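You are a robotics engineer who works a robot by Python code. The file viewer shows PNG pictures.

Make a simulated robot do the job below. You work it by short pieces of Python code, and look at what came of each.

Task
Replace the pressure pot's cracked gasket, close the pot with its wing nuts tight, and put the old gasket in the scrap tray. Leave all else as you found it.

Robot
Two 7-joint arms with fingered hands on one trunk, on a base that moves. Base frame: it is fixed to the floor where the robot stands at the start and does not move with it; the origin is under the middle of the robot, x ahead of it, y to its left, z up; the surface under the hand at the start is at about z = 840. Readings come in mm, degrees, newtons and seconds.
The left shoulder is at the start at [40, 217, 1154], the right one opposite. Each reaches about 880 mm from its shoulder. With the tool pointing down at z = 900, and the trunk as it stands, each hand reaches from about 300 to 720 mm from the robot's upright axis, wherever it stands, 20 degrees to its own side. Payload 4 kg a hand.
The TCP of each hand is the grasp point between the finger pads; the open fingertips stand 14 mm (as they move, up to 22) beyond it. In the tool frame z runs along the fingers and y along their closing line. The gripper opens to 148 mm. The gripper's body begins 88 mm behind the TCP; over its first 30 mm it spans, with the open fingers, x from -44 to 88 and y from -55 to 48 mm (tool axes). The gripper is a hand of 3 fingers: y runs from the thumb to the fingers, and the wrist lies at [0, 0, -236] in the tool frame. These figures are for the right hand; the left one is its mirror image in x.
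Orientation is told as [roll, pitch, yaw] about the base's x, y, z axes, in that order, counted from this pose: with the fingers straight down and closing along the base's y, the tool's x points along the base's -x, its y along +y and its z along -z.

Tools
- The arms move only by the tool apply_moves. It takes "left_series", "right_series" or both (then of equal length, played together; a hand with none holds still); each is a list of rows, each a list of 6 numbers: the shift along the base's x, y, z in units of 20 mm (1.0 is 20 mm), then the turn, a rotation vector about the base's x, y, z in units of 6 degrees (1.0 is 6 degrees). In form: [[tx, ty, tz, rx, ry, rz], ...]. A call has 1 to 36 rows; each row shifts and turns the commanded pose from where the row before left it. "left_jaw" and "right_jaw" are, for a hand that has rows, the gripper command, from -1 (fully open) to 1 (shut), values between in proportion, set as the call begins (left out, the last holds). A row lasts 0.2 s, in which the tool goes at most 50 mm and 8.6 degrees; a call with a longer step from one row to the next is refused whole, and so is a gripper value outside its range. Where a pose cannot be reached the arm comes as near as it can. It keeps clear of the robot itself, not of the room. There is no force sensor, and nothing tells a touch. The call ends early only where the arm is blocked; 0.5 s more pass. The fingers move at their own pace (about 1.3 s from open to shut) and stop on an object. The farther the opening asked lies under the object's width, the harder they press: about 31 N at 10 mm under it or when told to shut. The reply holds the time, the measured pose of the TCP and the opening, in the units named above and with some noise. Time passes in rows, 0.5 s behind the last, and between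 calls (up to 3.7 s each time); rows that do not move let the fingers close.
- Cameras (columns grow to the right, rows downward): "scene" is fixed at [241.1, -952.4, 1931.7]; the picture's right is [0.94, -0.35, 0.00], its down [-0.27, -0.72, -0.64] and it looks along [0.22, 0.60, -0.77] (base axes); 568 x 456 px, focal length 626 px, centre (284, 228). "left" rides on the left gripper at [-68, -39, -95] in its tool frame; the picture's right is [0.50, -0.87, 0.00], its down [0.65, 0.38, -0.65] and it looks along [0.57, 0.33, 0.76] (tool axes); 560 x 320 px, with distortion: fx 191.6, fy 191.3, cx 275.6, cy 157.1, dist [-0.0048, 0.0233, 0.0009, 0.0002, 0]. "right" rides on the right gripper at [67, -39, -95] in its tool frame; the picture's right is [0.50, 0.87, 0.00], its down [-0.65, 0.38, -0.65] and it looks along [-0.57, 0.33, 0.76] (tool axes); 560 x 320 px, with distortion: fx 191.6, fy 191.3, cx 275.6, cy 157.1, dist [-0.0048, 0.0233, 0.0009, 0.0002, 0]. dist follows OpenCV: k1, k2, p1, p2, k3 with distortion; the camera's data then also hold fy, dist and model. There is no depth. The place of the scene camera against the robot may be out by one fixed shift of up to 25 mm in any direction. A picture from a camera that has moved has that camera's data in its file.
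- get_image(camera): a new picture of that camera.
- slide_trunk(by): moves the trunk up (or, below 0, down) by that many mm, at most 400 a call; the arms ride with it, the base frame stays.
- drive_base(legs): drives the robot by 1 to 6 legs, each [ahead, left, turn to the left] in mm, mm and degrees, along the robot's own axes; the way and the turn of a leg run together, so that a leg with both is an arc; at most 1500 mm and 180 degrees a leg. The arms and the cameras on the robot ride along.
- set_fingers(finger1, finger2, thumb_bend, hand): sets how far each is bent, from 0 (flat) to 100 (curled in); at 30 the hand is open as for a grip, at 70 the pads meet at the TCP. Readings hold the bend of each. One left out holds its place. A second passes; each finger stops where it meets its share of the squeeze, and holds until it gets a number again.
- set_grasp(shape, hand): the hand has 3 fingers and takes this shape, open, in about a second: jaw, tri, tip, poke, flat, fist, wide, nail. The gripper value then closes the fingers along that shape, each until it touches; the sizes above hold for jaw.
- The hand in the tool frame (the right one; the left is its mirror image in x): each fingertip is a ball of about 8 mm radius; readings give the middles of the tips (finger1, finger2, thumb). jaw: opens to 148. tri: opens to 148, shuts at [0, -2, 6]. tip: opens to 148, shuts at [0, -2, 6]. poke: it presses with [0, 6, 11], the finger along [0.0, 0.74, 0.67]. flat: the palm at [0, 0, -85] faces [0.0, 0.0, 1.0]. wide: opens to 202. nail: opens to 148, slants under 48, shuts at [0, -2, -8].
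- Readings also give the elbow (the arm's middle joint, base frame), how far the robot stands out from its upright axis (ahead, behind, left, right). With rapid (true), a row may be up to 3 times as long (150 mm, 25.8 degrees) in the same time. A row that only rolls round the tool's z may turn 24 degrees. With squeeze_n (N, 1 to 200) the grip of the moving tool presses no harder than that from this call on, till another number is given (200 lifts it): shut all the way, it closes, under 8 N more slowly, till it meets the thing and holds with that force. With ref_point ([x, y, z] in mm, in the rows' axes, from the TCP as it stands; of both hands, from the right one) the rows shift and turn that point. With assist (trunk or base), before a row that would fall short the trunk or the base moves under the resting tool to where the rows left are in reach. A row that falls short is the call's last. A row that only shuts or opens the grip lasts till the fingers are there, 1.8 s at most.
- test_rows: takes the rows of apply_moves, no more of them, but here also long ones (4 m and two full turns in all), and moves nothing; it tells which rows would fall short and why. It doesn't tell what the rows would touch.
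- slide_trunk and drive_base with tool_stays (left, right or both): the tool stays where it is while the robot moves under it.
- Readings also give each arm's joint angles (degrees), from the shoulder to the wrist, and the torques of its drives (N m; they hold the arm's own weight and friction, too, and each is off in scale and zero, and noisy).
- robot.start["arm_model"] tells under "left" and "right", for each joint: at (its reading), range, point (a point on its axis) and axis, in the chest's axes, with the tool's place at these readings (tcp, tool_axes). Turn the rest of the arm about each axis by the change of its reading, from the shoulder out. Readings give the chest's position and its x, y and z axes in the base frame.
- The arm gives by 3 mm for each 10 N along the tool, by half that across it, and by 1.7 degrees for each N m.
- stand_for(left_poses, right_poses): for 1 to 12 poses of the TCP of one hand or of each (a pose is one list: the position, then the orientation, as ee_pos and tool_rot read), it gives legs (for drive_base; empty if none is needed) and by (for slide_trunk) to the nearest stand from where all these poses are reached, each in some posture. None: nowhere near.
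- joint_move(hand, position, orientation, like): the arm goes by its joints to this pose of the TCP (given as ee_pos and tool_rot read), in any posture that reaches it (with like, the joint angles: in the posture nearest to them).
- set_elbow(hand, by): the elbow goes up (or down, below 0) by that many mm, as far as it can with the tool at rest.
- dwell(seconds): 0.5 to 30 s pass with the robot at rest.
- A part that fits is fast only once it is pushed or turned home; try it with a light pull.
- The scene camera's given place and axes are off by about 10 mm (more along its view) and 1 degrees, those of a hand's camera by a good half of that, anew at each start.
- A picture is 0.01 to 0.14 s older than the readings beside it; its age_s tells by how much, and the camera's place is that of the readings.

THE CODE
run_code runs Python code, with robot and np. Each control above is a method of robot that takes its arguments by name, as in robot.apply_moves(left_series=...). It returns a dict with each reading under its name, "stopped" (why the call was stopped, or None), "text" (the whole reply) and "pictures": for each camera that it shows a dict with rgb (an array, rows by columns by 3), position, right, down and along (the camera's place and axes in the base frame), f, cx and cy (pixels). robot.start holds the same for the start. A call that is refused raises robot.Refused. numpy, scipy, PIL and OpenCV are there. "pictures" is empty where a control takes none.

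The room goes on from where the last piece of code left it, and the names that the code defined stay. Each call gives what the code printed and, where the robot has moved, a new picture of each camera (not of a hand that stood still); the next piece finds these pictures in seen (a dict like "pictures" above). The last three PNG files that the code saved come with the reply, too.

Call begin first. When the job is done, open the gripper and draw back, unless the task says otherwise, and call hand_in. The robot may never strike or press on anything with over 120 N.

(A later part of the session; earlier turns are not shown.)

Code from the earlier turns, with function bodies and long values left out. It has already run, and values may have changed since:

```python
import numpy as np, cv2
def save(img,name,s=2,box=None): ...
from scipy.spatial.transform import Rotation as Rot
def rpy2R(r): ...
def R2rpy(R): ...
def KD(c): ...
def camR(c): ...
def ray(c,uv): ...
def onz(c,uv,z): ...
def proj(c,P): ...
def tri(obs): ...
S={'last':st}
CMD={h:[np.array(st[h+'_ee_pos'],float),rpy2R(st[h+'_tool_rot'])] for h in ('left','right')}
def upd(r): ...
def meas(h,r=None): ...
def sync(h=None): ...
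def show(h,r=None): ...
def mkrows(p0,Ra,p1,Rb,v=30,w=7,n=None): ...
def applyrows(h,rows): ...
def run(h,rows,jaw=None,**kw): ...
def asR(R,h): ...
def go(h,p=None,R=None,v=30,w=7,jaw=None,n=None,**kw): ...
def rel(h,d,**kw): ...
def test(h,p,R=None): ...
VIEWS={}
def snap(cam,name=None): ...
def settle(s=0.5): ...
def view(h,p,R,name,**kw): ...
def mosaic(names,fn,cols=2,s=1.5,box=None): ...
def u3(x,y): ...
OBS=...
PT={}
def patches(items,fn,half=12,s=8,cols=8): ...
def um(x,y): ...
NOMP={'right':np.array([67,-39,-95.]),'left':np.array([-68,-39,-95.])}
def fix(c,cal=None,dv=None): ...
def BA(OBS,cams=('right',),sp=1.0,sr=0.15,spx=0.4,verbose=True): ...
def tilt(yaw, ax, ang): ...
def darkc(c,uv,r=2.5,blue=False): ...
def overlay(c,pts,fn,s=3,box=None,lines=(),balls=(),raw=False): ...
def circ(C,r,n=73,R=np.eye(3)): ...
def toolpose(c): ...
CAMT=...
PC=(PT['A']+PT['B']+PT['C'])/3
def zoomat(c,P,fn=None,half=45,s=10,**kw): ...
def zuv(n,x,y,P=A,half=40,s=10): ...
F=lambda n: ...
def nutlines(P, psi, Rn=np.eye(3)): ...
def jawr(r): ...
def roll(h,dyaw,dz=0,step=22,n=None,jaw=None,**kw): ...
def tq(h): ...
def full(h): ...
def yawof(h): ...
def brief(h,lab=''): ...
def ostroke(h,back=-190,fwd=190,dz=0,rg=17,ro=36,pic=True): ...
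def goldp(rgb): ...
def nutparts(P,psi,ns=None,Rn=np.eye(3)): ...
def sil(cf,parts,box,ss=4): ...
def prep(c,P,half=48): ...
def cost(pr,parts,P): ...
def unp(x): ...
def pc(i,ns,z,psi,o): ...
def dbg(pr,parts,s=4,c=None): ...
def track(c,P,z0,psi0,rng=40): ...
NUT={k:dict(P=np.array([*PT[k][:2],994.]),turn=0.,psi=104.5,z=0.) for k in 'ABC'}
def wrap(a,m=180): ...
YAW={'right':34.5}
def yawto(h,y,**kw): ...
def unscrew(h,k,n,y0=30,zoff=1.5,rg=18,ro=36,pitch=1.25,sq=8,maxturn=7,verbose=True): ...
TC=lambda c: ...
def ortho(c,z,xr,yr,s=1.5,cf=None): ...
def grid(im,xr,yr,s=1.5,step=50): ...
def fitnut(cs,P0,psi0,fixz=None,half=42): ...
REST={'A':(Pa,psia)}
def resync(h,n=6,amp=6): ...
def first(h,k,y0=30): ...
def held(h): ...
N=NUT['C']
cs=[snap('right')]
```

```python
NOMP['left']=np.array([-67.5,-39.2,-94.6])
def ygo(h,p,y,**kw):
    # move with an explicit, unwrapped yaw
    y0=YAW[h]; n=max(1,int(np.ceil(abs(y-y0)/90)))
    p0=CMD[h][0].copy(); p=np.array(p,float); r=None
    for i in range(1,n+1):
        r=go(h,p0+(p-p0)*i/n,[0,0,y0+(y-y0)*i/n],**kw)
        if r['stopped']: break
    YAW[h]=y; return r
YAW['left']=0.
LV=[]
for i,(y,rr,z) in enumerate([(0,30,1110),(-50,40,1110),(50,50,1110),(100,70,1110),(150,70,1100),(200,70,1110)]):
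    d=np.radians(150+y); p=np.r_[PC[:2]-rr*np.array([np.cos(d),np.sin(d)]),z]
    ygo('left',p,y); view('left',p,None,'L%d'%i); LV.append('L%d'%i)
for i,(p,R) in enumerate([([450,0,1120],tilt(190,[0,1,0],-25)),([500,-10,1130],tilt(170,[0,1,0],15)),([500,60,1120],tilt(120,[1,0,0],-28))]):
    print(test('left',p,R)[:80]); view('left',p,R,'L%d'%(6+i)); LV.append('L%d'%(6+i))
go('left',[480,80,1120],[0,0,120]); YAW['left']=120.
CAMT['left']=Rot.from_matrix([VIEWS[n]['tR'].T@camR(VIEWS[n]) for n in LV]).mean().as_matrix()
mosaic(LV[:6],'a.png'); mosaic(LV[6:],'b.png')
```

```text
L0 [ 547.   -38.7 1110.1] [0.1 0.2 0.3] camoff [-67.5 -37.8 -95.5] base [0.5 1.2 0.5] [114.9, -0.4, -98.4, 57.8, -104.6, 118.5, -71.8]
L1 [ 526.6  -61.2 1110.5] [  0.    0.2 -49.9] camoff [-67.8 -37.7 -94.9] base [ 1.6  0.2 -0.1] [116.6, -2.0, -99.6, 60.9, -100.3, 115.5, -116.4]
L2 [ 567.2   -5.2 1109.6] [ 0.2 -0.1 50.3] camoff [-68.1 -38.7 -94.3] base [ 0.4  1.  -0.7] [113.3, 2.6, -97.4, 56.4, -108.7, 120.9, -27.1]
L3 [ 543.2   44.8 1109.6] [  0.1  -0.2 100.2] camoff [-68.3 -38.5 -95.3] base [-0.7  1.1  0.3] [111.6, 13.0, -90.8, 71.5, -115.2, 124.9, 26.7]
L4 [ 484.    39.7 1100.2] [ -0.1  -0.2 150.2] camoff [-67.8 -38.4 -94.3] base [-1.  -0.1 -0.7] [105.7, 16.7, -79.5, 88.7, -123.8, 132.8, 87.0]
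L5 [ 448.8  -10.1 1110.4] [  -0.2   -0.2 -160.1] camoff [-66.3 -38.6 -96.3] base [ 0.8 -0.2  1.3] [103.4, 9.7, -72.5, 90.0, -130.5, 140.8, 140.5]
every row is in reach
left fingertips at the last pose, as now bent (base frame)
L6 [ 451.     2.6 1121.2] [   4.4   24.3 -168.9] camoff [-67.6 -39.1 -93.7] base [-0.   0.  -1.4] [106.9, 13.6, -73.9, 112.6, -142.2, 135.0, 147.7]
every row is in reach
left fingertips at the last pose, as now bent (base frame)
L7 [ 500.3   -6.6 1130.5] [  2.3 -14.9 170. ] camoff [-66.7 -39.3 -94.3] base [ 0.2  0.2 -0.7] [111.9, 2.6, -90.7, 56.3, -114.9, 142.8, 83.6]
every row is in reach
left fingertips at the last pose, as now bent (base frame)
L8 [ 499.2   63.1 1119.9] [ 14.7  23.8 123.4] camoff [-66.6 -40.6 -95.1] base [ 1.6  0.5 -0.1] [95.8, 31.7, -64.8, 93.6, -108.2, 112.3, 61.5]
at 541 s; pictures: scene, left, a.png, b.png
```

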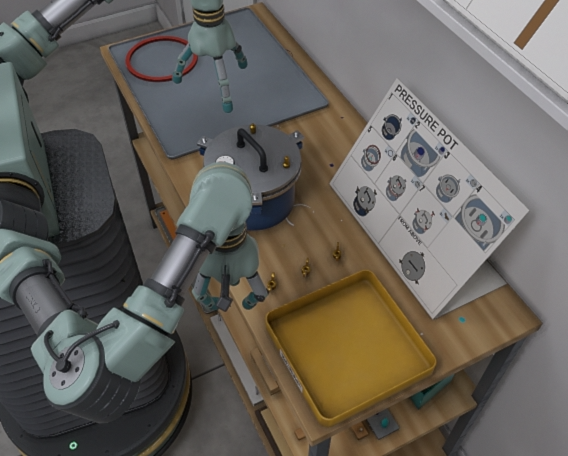

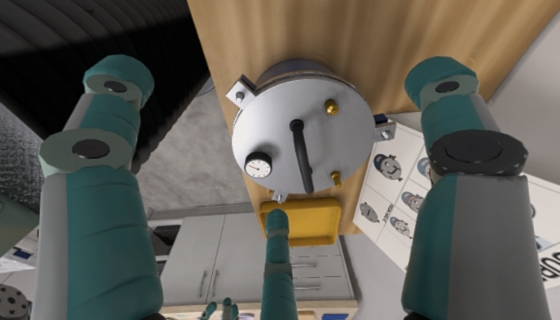

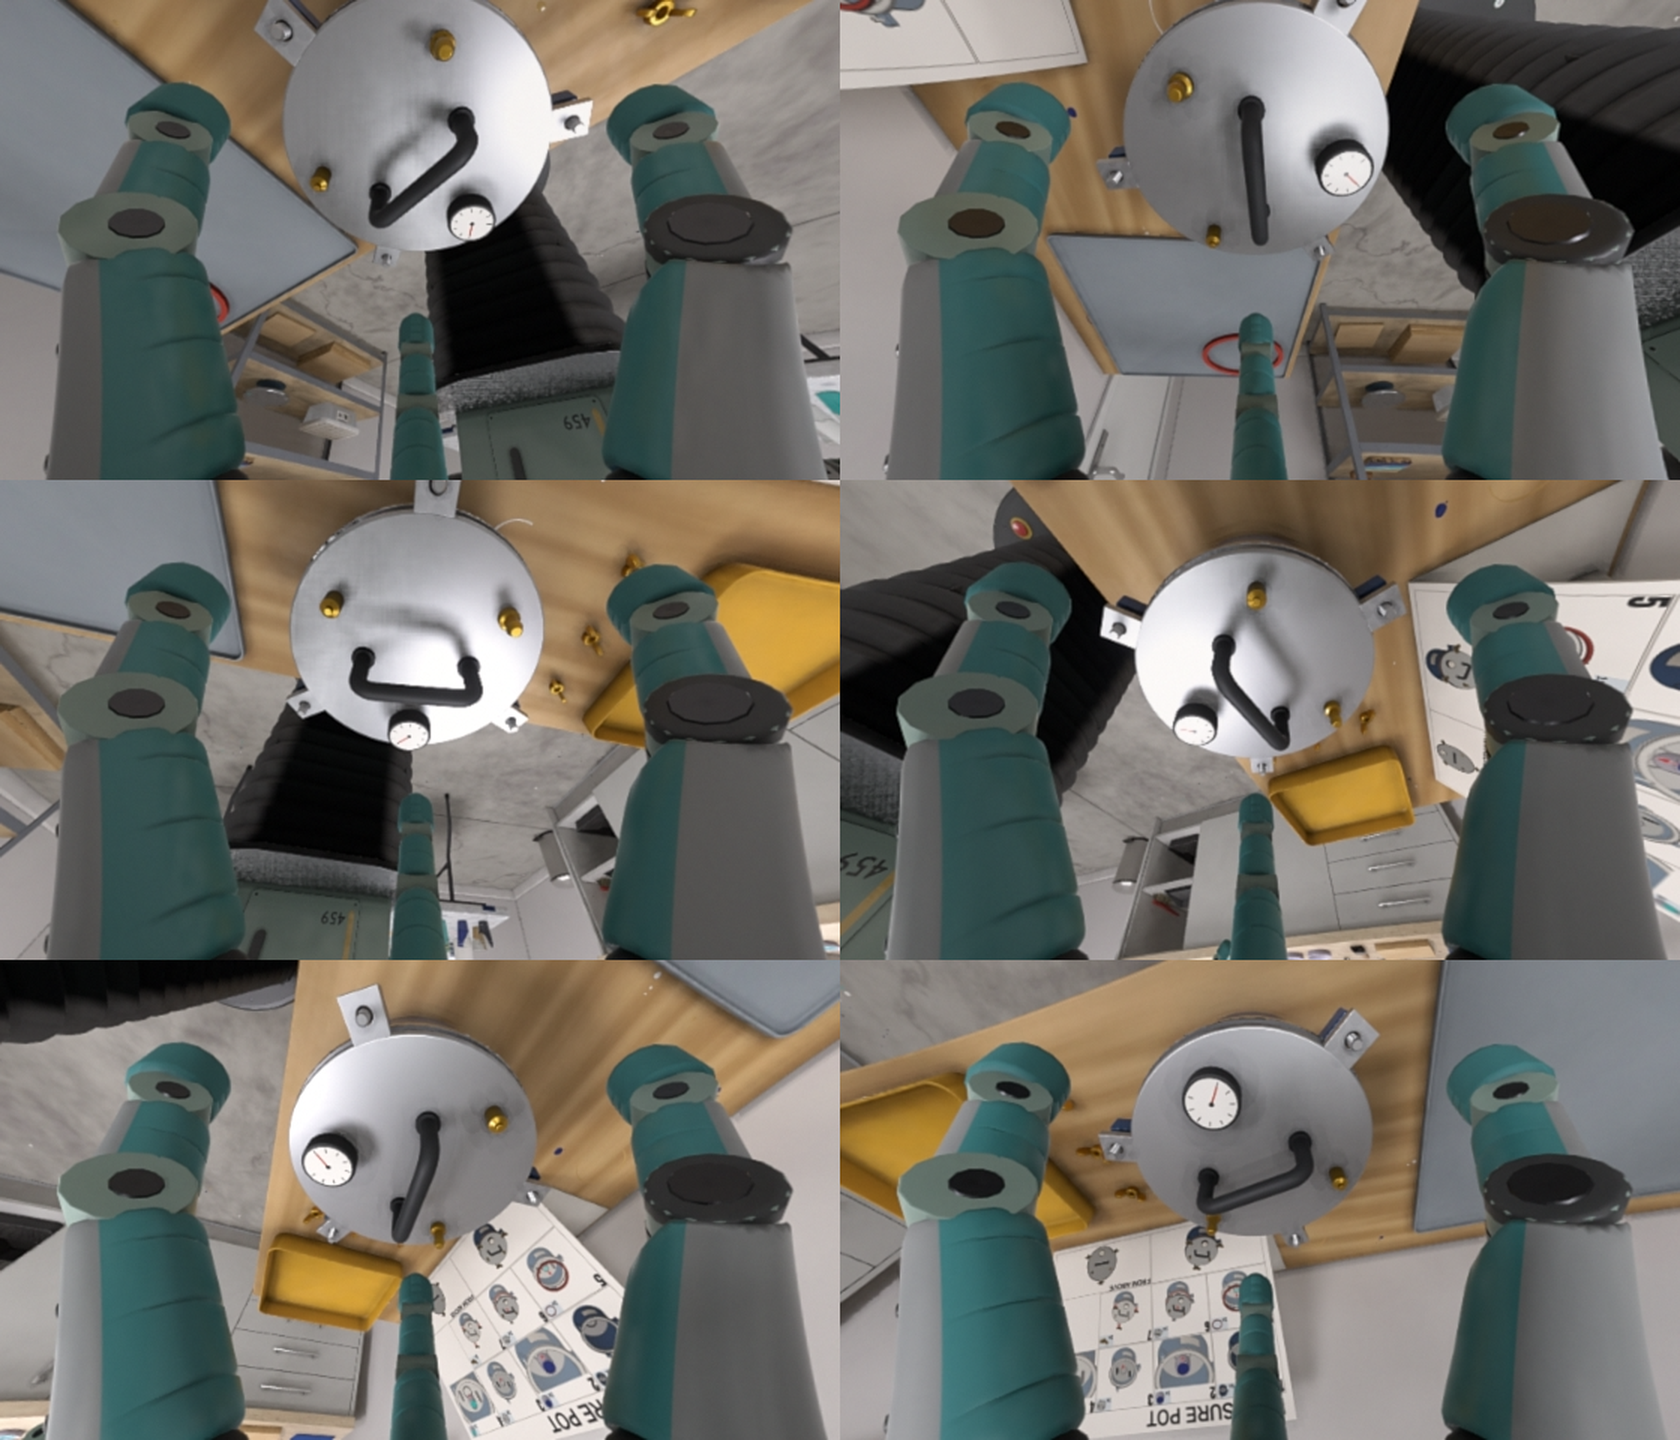

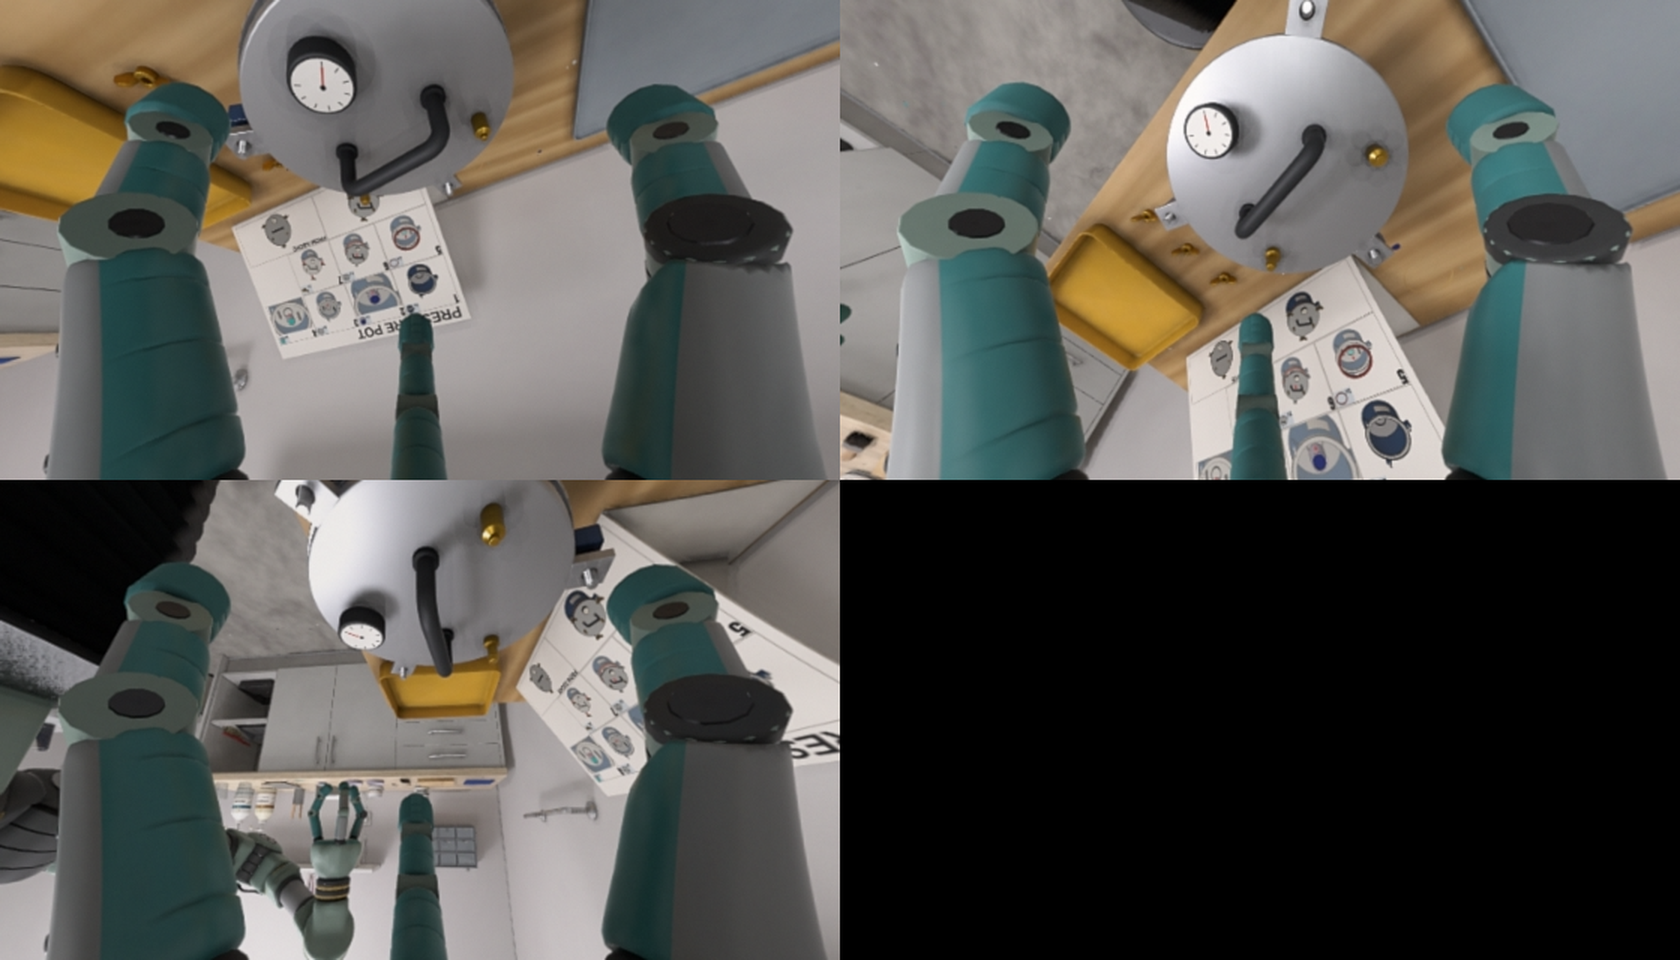

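```python
add={'G2':{'L0':(471,224),'L1':(1347,175),'L2':(409,737),'L3':(1195,732),'L4':(328,1167),'L5':(1211,1104),'L6':(323,87),'L7':(1209,133),'L8':(361,637)},
'dot':{'L1':(1071,112),'L3':(1441,510),'L4':(558,1151),'L7':(1397,247)},
'A':{'L0':(575,127),'L2':(512,725),'L4':(332,1237),'L5':(1114,1153),'L7':(1169,218),'L6':(241,151)},
'B':{'L0':(278,35),'L1':(1113,180),'L3':(1388,612),'L7':(1378,258),'L5':(1297,1243)},
'C':{'L3':(1117,631),'L4':(363,1017),'L5':(1357,1043),'L7':(1307,9),'L2':(303,711)}}
OBS['G2']={}; PT['G2']=PT['G'].copy()
for k in add:
    for n,xy in add[k].items(): OBS[k][n]=um(*xy)
for n in OBS['G2']: OBS['G2'][n]=darkc(VIEWS[n],OBS['G2'][n])
for n in add['dot']: OBS['dot'][n]=darkc(VIEWS[n],OBS['dot'][n],4.5)
OBS['A'].pop('t0',None)
DV=BA(OBS,cams=('right','left'))
Fd=lambda n:fix(VIEWS[n],None,DV.get(n))
items=[]
for k in ['A','B','C','G2']:
    for n in LV: items.append((k+' '+n,VIEWS[n],proj(Fd(n),PT[k])[0]))
patches(items,'a.png',cols=9)
PC=(PT['A']+PT['B']+PT['C'])/3; print(PC)
hd=np.array([np.cos(np.radians(104.6)),np.sin(np.radians(104.6)),0])
def handle(z): c=np.r_[PC[:2],0]; return np.array([c-45*hd+[0,0,983],c-45*hd+[0,0,z],c+45*hd+[0,0,z],c+45*hd+[0,0,983]])
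ims=[]
for n in ('L2','L5','L6','L0'):
    c=VIEWS[n]; u,v=proj(Fd(n),np.r_[PC[:2],1010])[0]
    ims.append(np.array(overlay(Fd(n),[],None,5,(int(u-70),int(v-50),int(u+70),int(v+50)),lines=[handle(1030)],raw=True).resize((700,500))))
mosaic(ims,'b.png',s=1)
```

```text
right [11.69, 0.4, -1.92, -0.39, 0.57, -0.16] sd [0.96, 1.18, 1.47, 0.16, 0.19, 0.19]
left [-2.37, 0.37, 3.06, -0.31, 0.34, 0.03] sd [0.98, 1.38, 1.53, 0.22, 0.21, 0.21]
A [ 486.9 -139.7  991.5] sd [0.5 0.6 1.5]
B [634.    6.1 991.8] sd [0.8 0.7 1.6]
C [434.7  60.3 992.6] sd [0.7 0.8 1.6]
G [ 452.4  -41.7 1006.2] sd [0.5 0.5 1.5]
dot [735.2  18.2 839.6] sd [1.5 1.2 2.5]
G2 [ 452.3  -41.7 1009.1] sd [0.5 0.5 1.5]
rms 0.35046208631288306 worst [(('A', 'L7'), [-0.8, 1.1]), (('B', 'L7'), [-1.3, -0.2]), (('B', 't0'), [0.6, 0.8]), (('B', 'c1'), [-0.7, 1.1]), (('A', 'c6'), [-0.9, -0.8]), (('B', 't2'), [1.3, 0.7]), (('A', 't1'), [-1.3, -0.2]), (('G2', 'L0'), [-0.0, 0.9])]
[518.5 -24.4 992. ]
at 541 s; pictures: a.png, b.png
```

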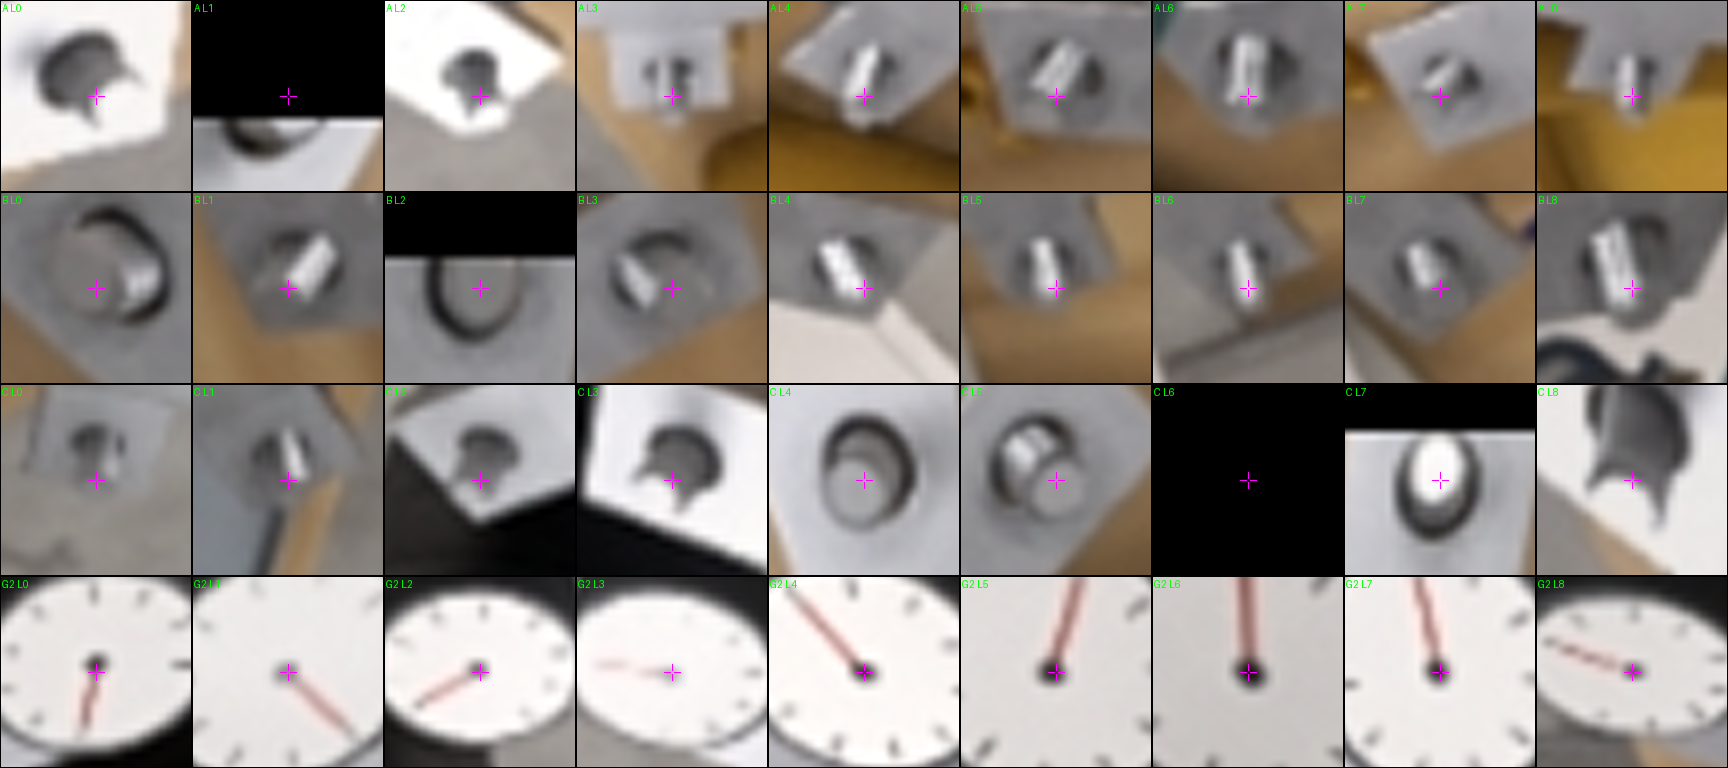

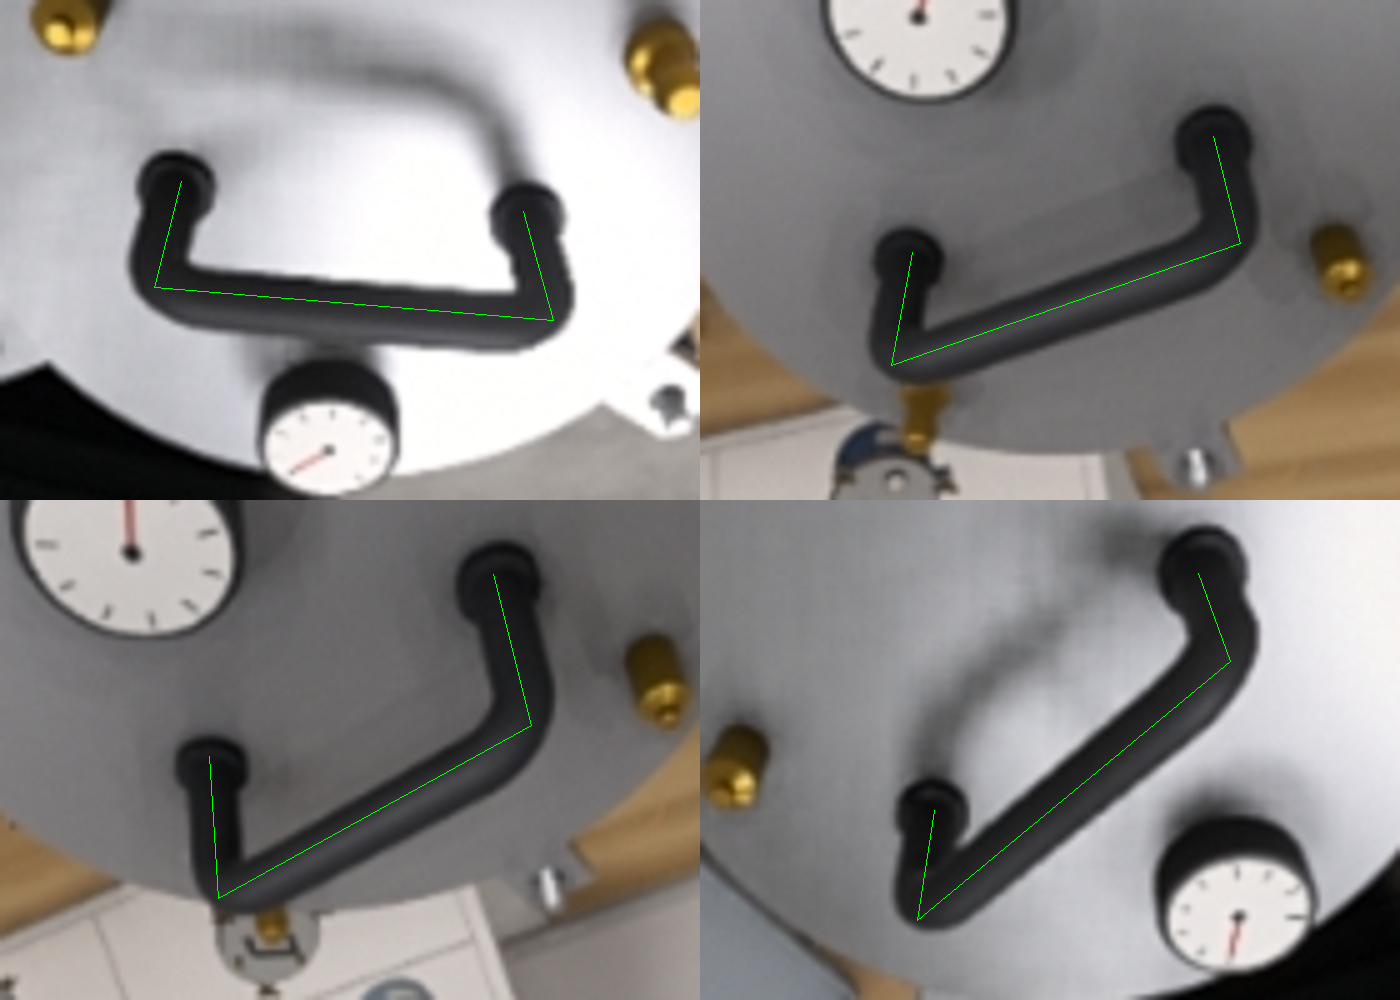

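```python
for k in 'ABC':
    for n in list(OBS[k]):
        if n.startswith('L'): del OBS[k][n]
OBS['C']['L4']=tuple(proj(Fd('L4'),PT['C'])[0]+np.array([-7,7])/8); OBS['C']['L5']=tuple(proj(Fd('L5'),PT['C'])[0]+np.array([-1,6])/8)
OBS['G'].update(OBS.pop('G2'))
DV=BA(OBS,cams=('right','left'))
PC=(PT['A']+PT['B']+PT['C'])/3; print(PC)
ygo('left',[520,260,1050],0); 
print(test('left',[520,420,1050],[0,0,-40])[:100])
ygo('left',[500,420,1020],-40); view('left',[500,420,1020],None,'m1')
ygo('left',[470,560,980],-10); view('left',[470,560,980],None,'m2')
ygo('left',[380,600,980],170); view('left',[380,600,980],None,'m3')
xr,yr=(250,850),(100,800)
mosaic([grid(ortho(VIEWS[n],843,xr,yr,1.2),xr,yr,1.2) for n in ('m1','m2','m3','L1')],'a.png',s=1)
mosaic(['m1','m2','m3'],'b.png')
```

```text
right [11.43, 1.72, -2.77, -0.28, 0.59, -0.09] sd [0.94, 1.16, 1.46, 0.17, 0.19, 0.19]
left [-2.25, -0.67, 4.48, -0.32, 0.38, 0.06] sd [0.99, 1.49, 1.57, 0.27, 0.22, 0.23]
A [ 487.  -139.9  992.9] sd [0.6 0.6 1.4]
B [634.3   5.7 992.7] sd [0.8 0.8 1.6]
C [434.9  60.3 994. ] sd [0.7 0.7 1.5]
G [ 452.6  -41.7 1007.4] sd [0.5 0.4 1.4]
dot [735.7  18.2 839.3] sd [1.6 1.2 2.5]
rms 0.30416854419800443 worst [(('B', 't0'), [0.5, 0.8]), (('B', 'c1'), [-0.8, 1.0]), (('A', 'c6'), [-0.9, -0.8]), (('B', 't2'), [1.2, 0.5]), (('A', 't1'), [-1.3, -0.1])]
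[518.7 -24.6 993.2]
every row is in reach
left fingertips at the last pose, as now bent (base frame): [[601.0, 409.0, 10
m1 [ 502.1  422.7 1020.2] [ -0.1   0.  -40. ] camoff [-67.9 -38.3 -94.5] base [ 1.1  0.  -0.5] [120.5, 58.6, -117.4, 86.7, -109.8, 109.5, -140.5]
m2 [471.5 560.9 978.9] [ -0.3   0.  -10.1] camoff [-67.1 -37.  -94.6] base [ 0.5  2.  -0.4] [118.2, 68.5, -119.9, 73.6, -114.3, 108.8, -132.4]
m3 [378.7 602.3 979.6] [  0.1  -0.2 169.9] camoff [-66.1 -39.9 -93.1] base [ 1.1  0.7 -1.9] [110.8, 85.1, -101.8, 86.2, -131.5, 123.0, 38.5]
at 558 s; pictures: scene, left, a.png, b.png
```

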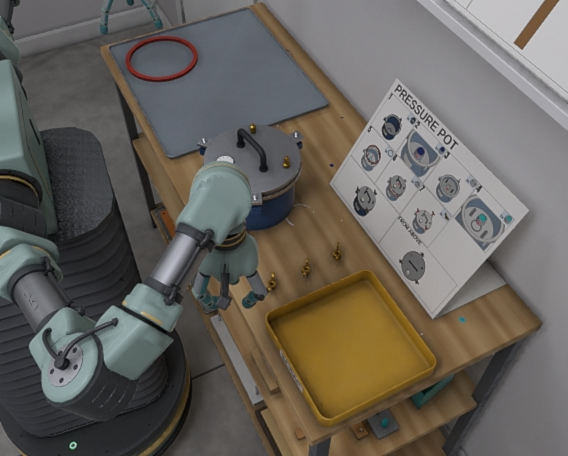

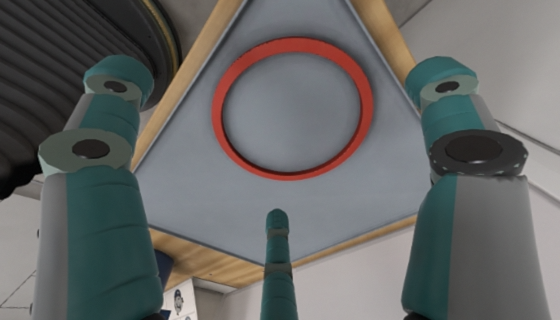

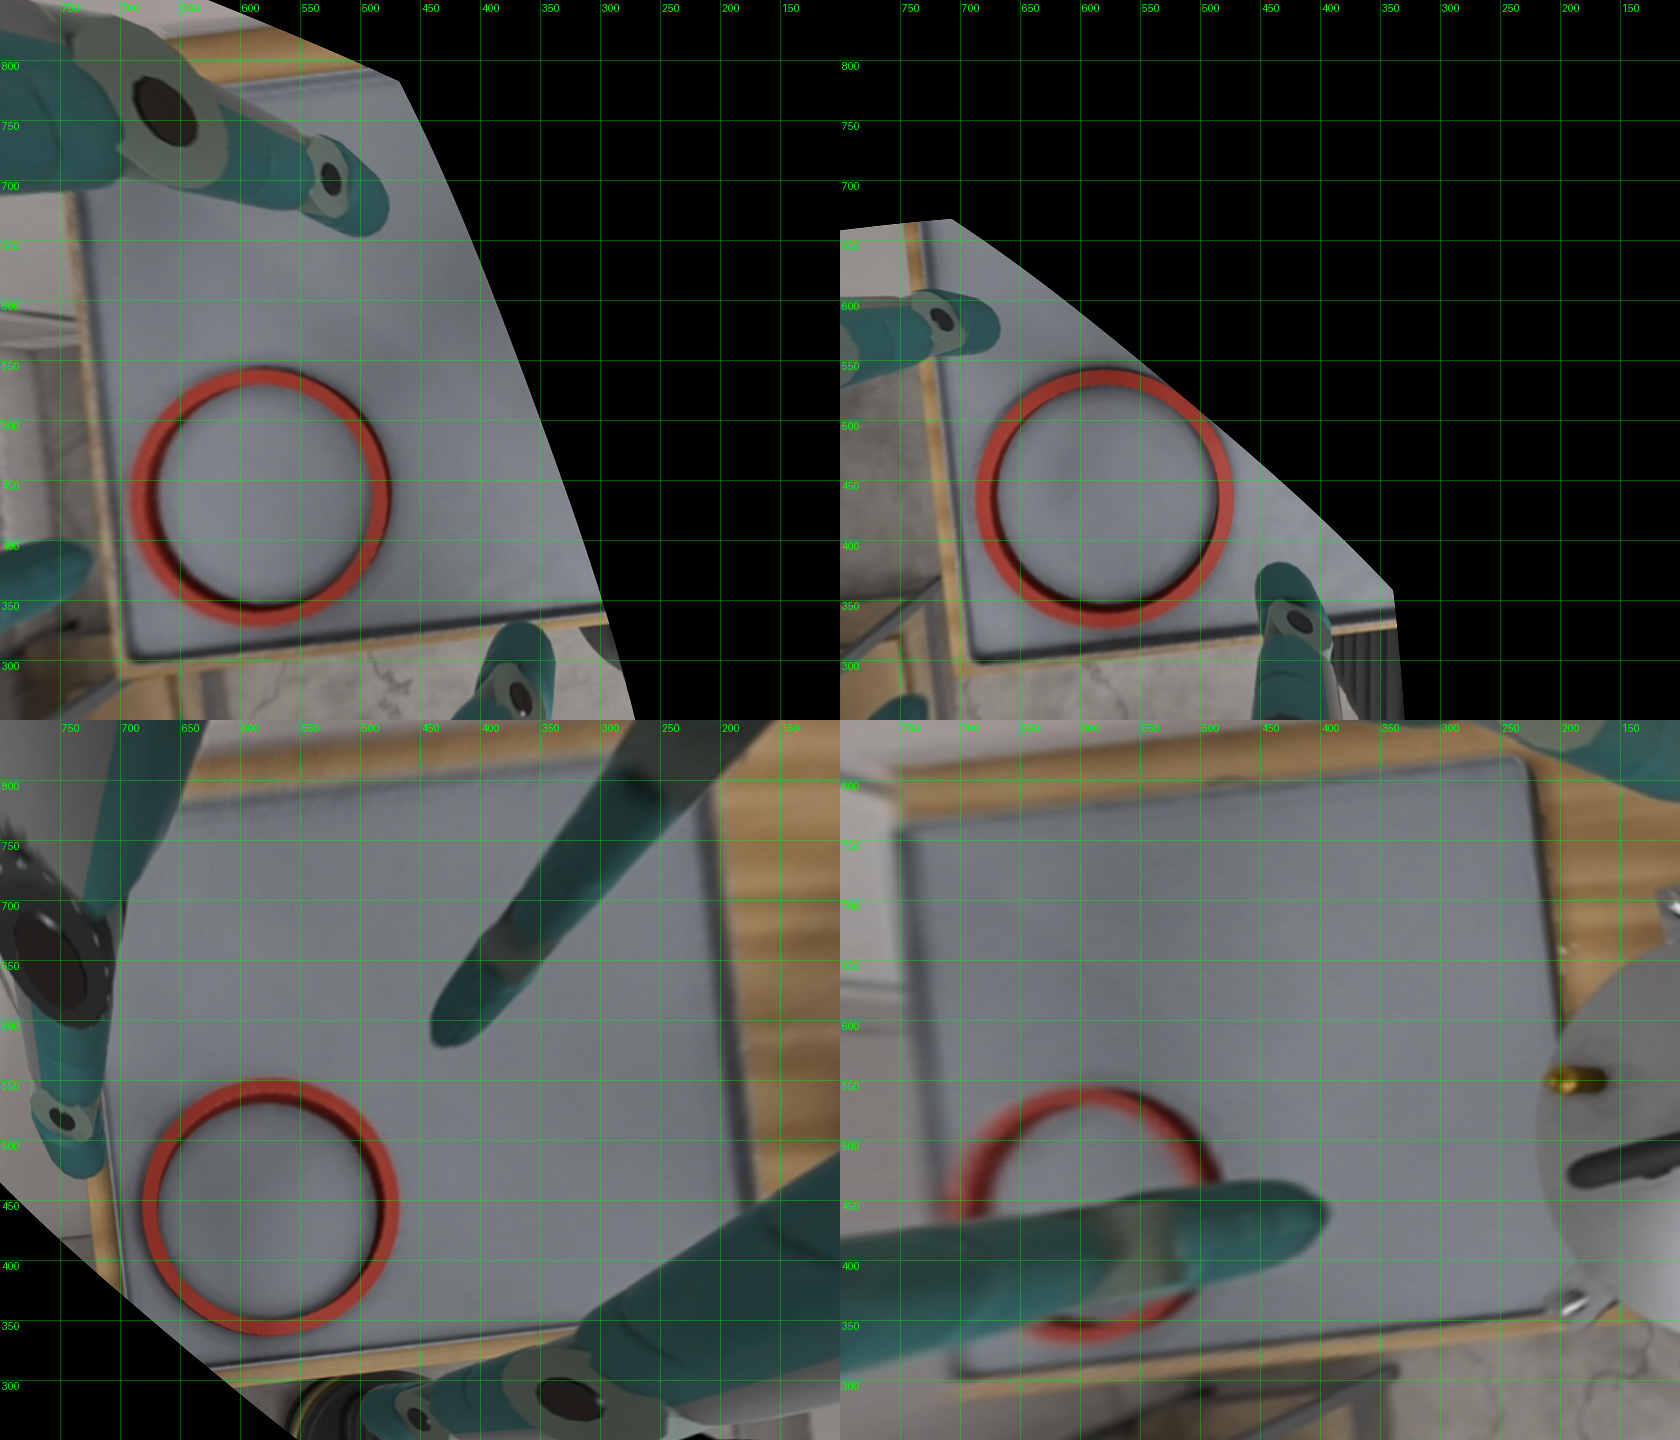

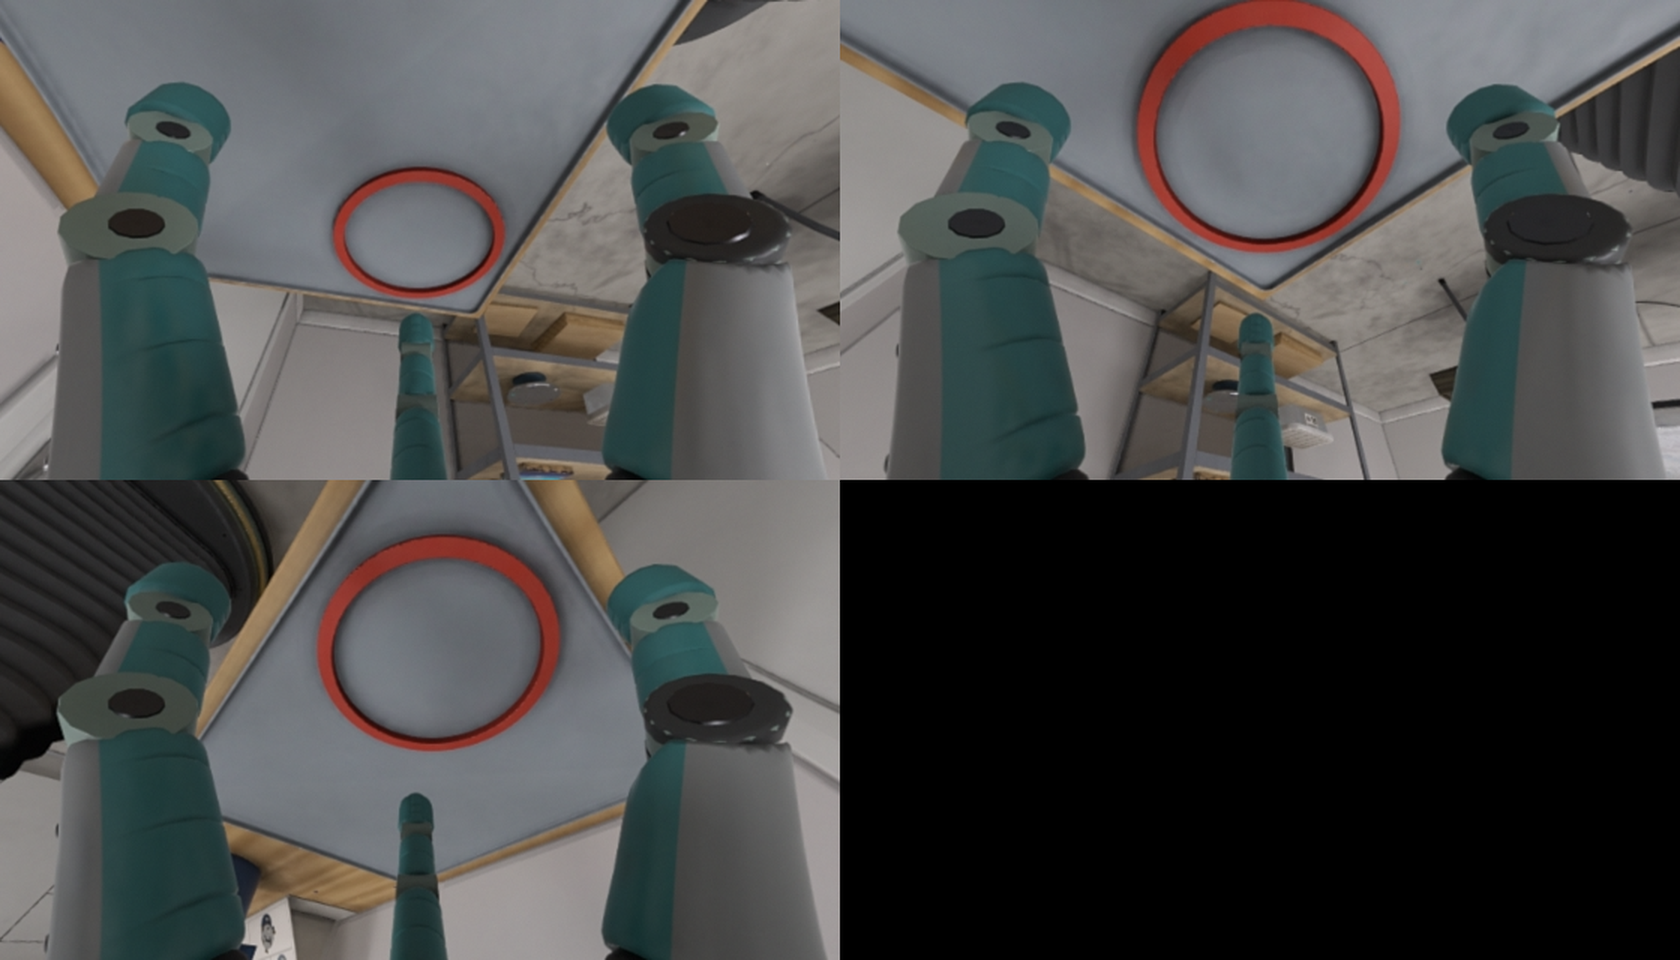

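```python
ygo('left',[480,300,1100],104.6); resync('left')
def sideR(yaw,ang):
    d=np.radians(yaw+30); return tilt(yaw,[np.sin(d),-np.cos(d),0],ang)
print(test('right',[450,-300,1030],sideR(42,25))[:300])
go('right',[450,-300,1030],sideR(42,25),jaw=-1)
go('left',[PC[0],PC[1],1100],[0,0,104.6],jaw=jawr(36))
go('left',[PC[0],PC[1],1055],v=12); settle(); brief('left'); c1=snap('left')
go('left',[PC[0],PC[1],1025],v=8); settle(); brief('left'); c2=snap('left','lid0'); c3=snap('right','lidR0')
ims=[np.array(overlay(c,[],None,2,lines=[handle(1031),circ([PC[0],PC[1],983],105)])) for c in (c1,c2,c3)]
mosaic(ims,'a.png',s=0.8)
```

```text
resync left [ 0.5  2.1 -1. ] sd [0.8 0.9 0.7] [0.2, -0.28, 0.01]
every row is in reach
right fingertips at the last pose, as now bent (base frame): [[425.0, -302.0, 1019.0], [458.0, -275.0, 1036.0], [470.0, -317.0, 1019.0]]
 t 576.1 d [-0.9 -0.3 -0.9] z 1055.0 yaw 104.6 w 55.2 tips [-31.3  18.    5.8  30.4  17.5   5.9   0.2 -35.2   5.9] q7 45.4 tq [17.64, 2.18, 4.19, -0.56, -0.12, 0.06, -0.02]
 t 577.8 d [-1.1 -0.8 -1.2] z 1025.0 yaw 104.6 w 55.2 tips [-31.3  18.    5.8  30.4  17.5   5.9   0.2 -35.2   5.9] q7 48.4 tq [16.99, 1.04, 4.66, 0.0, -0.14, 0.12, -0.16]
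at 578 s; pictures: scene, right, left, a.png
```

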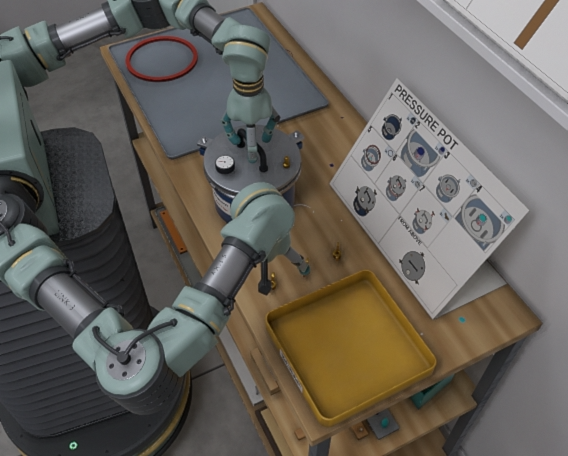

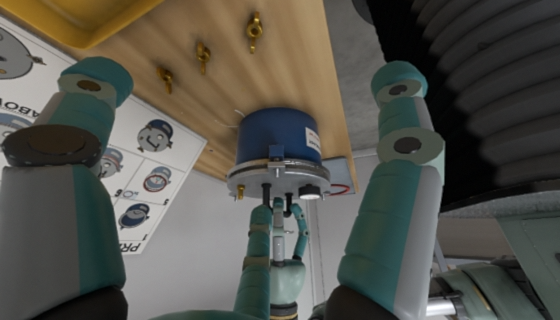

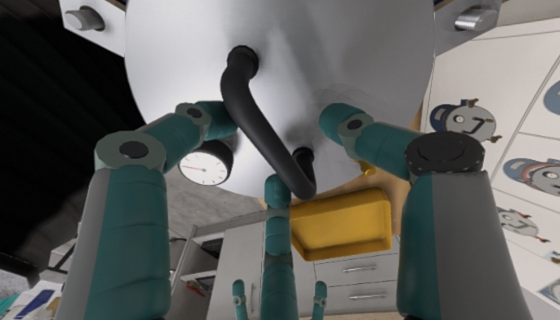

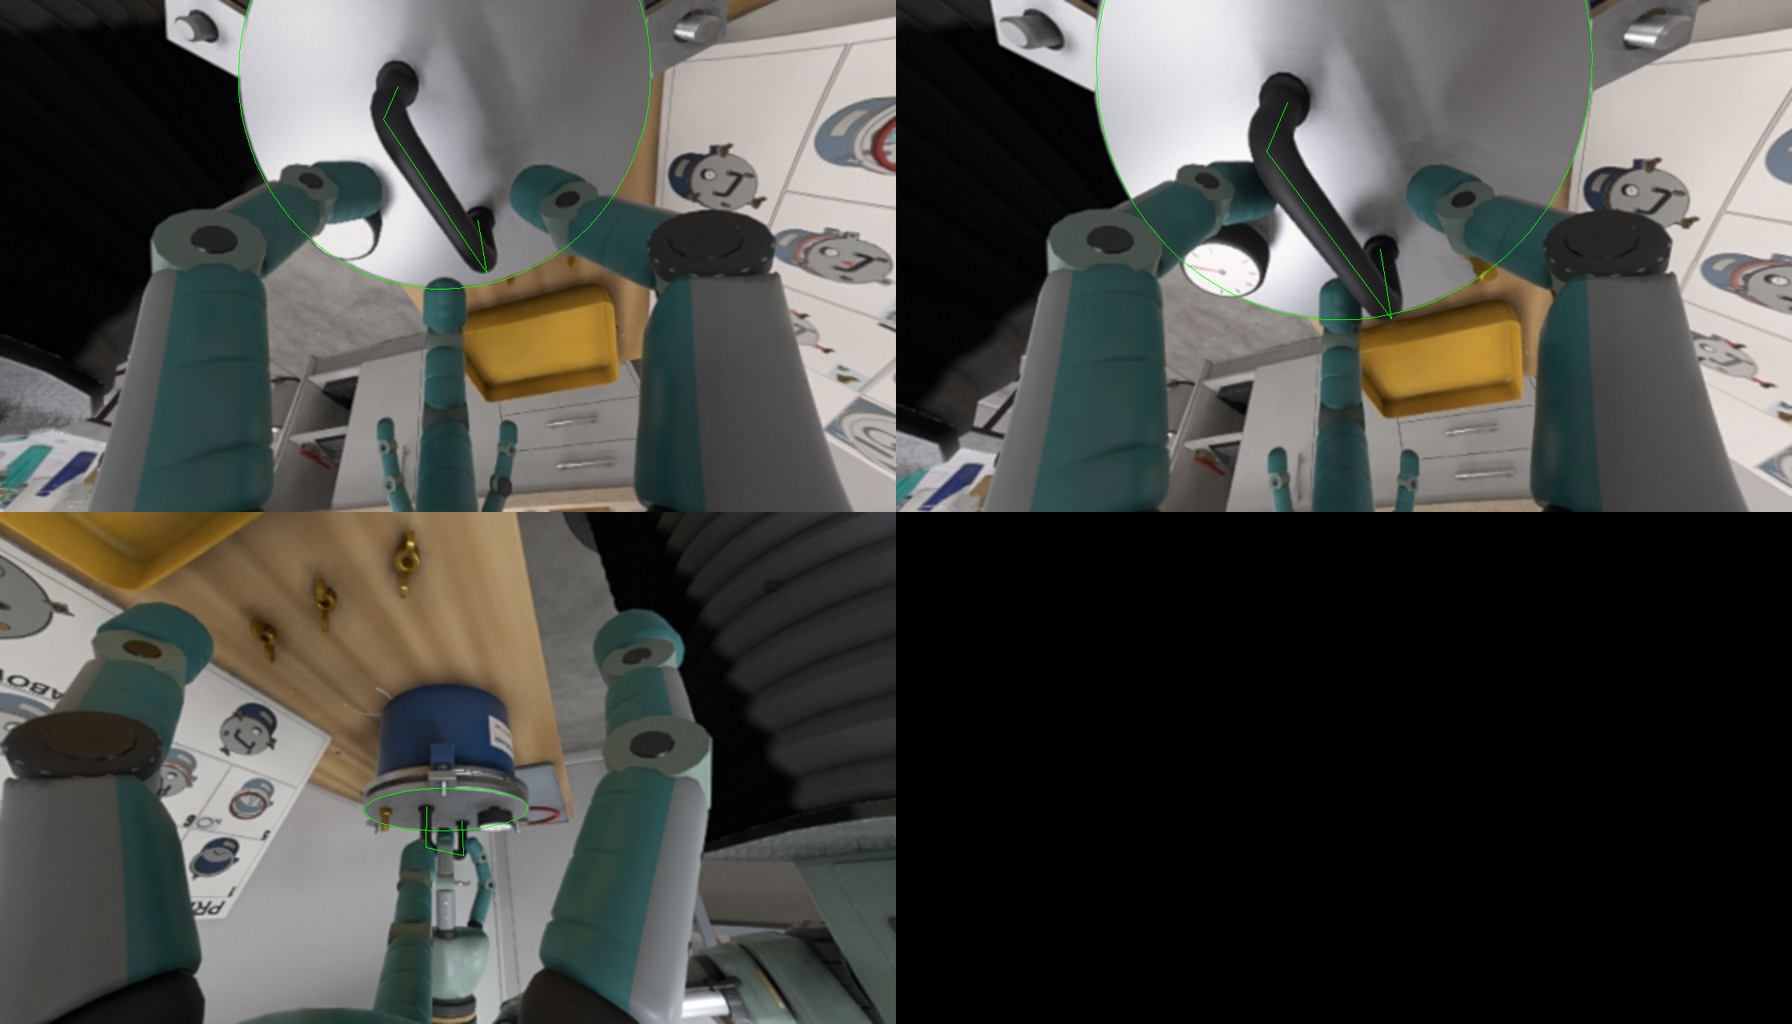

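```python
go('left',jaw=1,n=1,squeeze_n=15); settle(); brief('left','grip'); cs=[snap('left')]; rs=[snap('right')]
for dz in (3,3):
    rel('left',[0,0,dz],n=3); settle(); brief('left','up'); cs.append(snap('left')); rs.append(snap('right'))
mosaic(cs,'a.png',s=1.6,cols=2)
mosaic([c['rgb'][::-1,::-1] for c in rs],'b.png',cols=3,s=4,box=(215,80,345,200))
```

```text
grip t 580.6 d [-0.  -0.7 -3.2] z 1025.0 yaw 104.6 w 2.9 tips [-4.7  5.2  5.   5.2  3.6  5.6 -0.3 -7.6  6. ] q7 48.6 tq [20.35, 2.57, 6.04, -1.12, -0.57, -0.04, -0.15]
up t 582.1 d [-0.9 -0.1 -3.8] z 1028.0 yaw 104.6 w 2.9 tips [-4.7  5.2  5.   5.2  3.6  5.6 -0.3 -7.6  6. ] q7 48.4 tq [21.27, 2.05, 6.51, -1.06, -0.43, -0.01, -0.1]
up t 584.5 d [-0.6  0.   0.8] z 1031.0 yaw 104.6 w 2.8 tips [-4.7  5.2  5.   5.2  3.6  5.6 -0.3 -7.6  6. ] q7 48.2 tq [20.79, 3.24, 6.42, -0.94, -0.22, 0.18, -0.13]
at 584 s; pictures: scene, left, a.png, b.png
```

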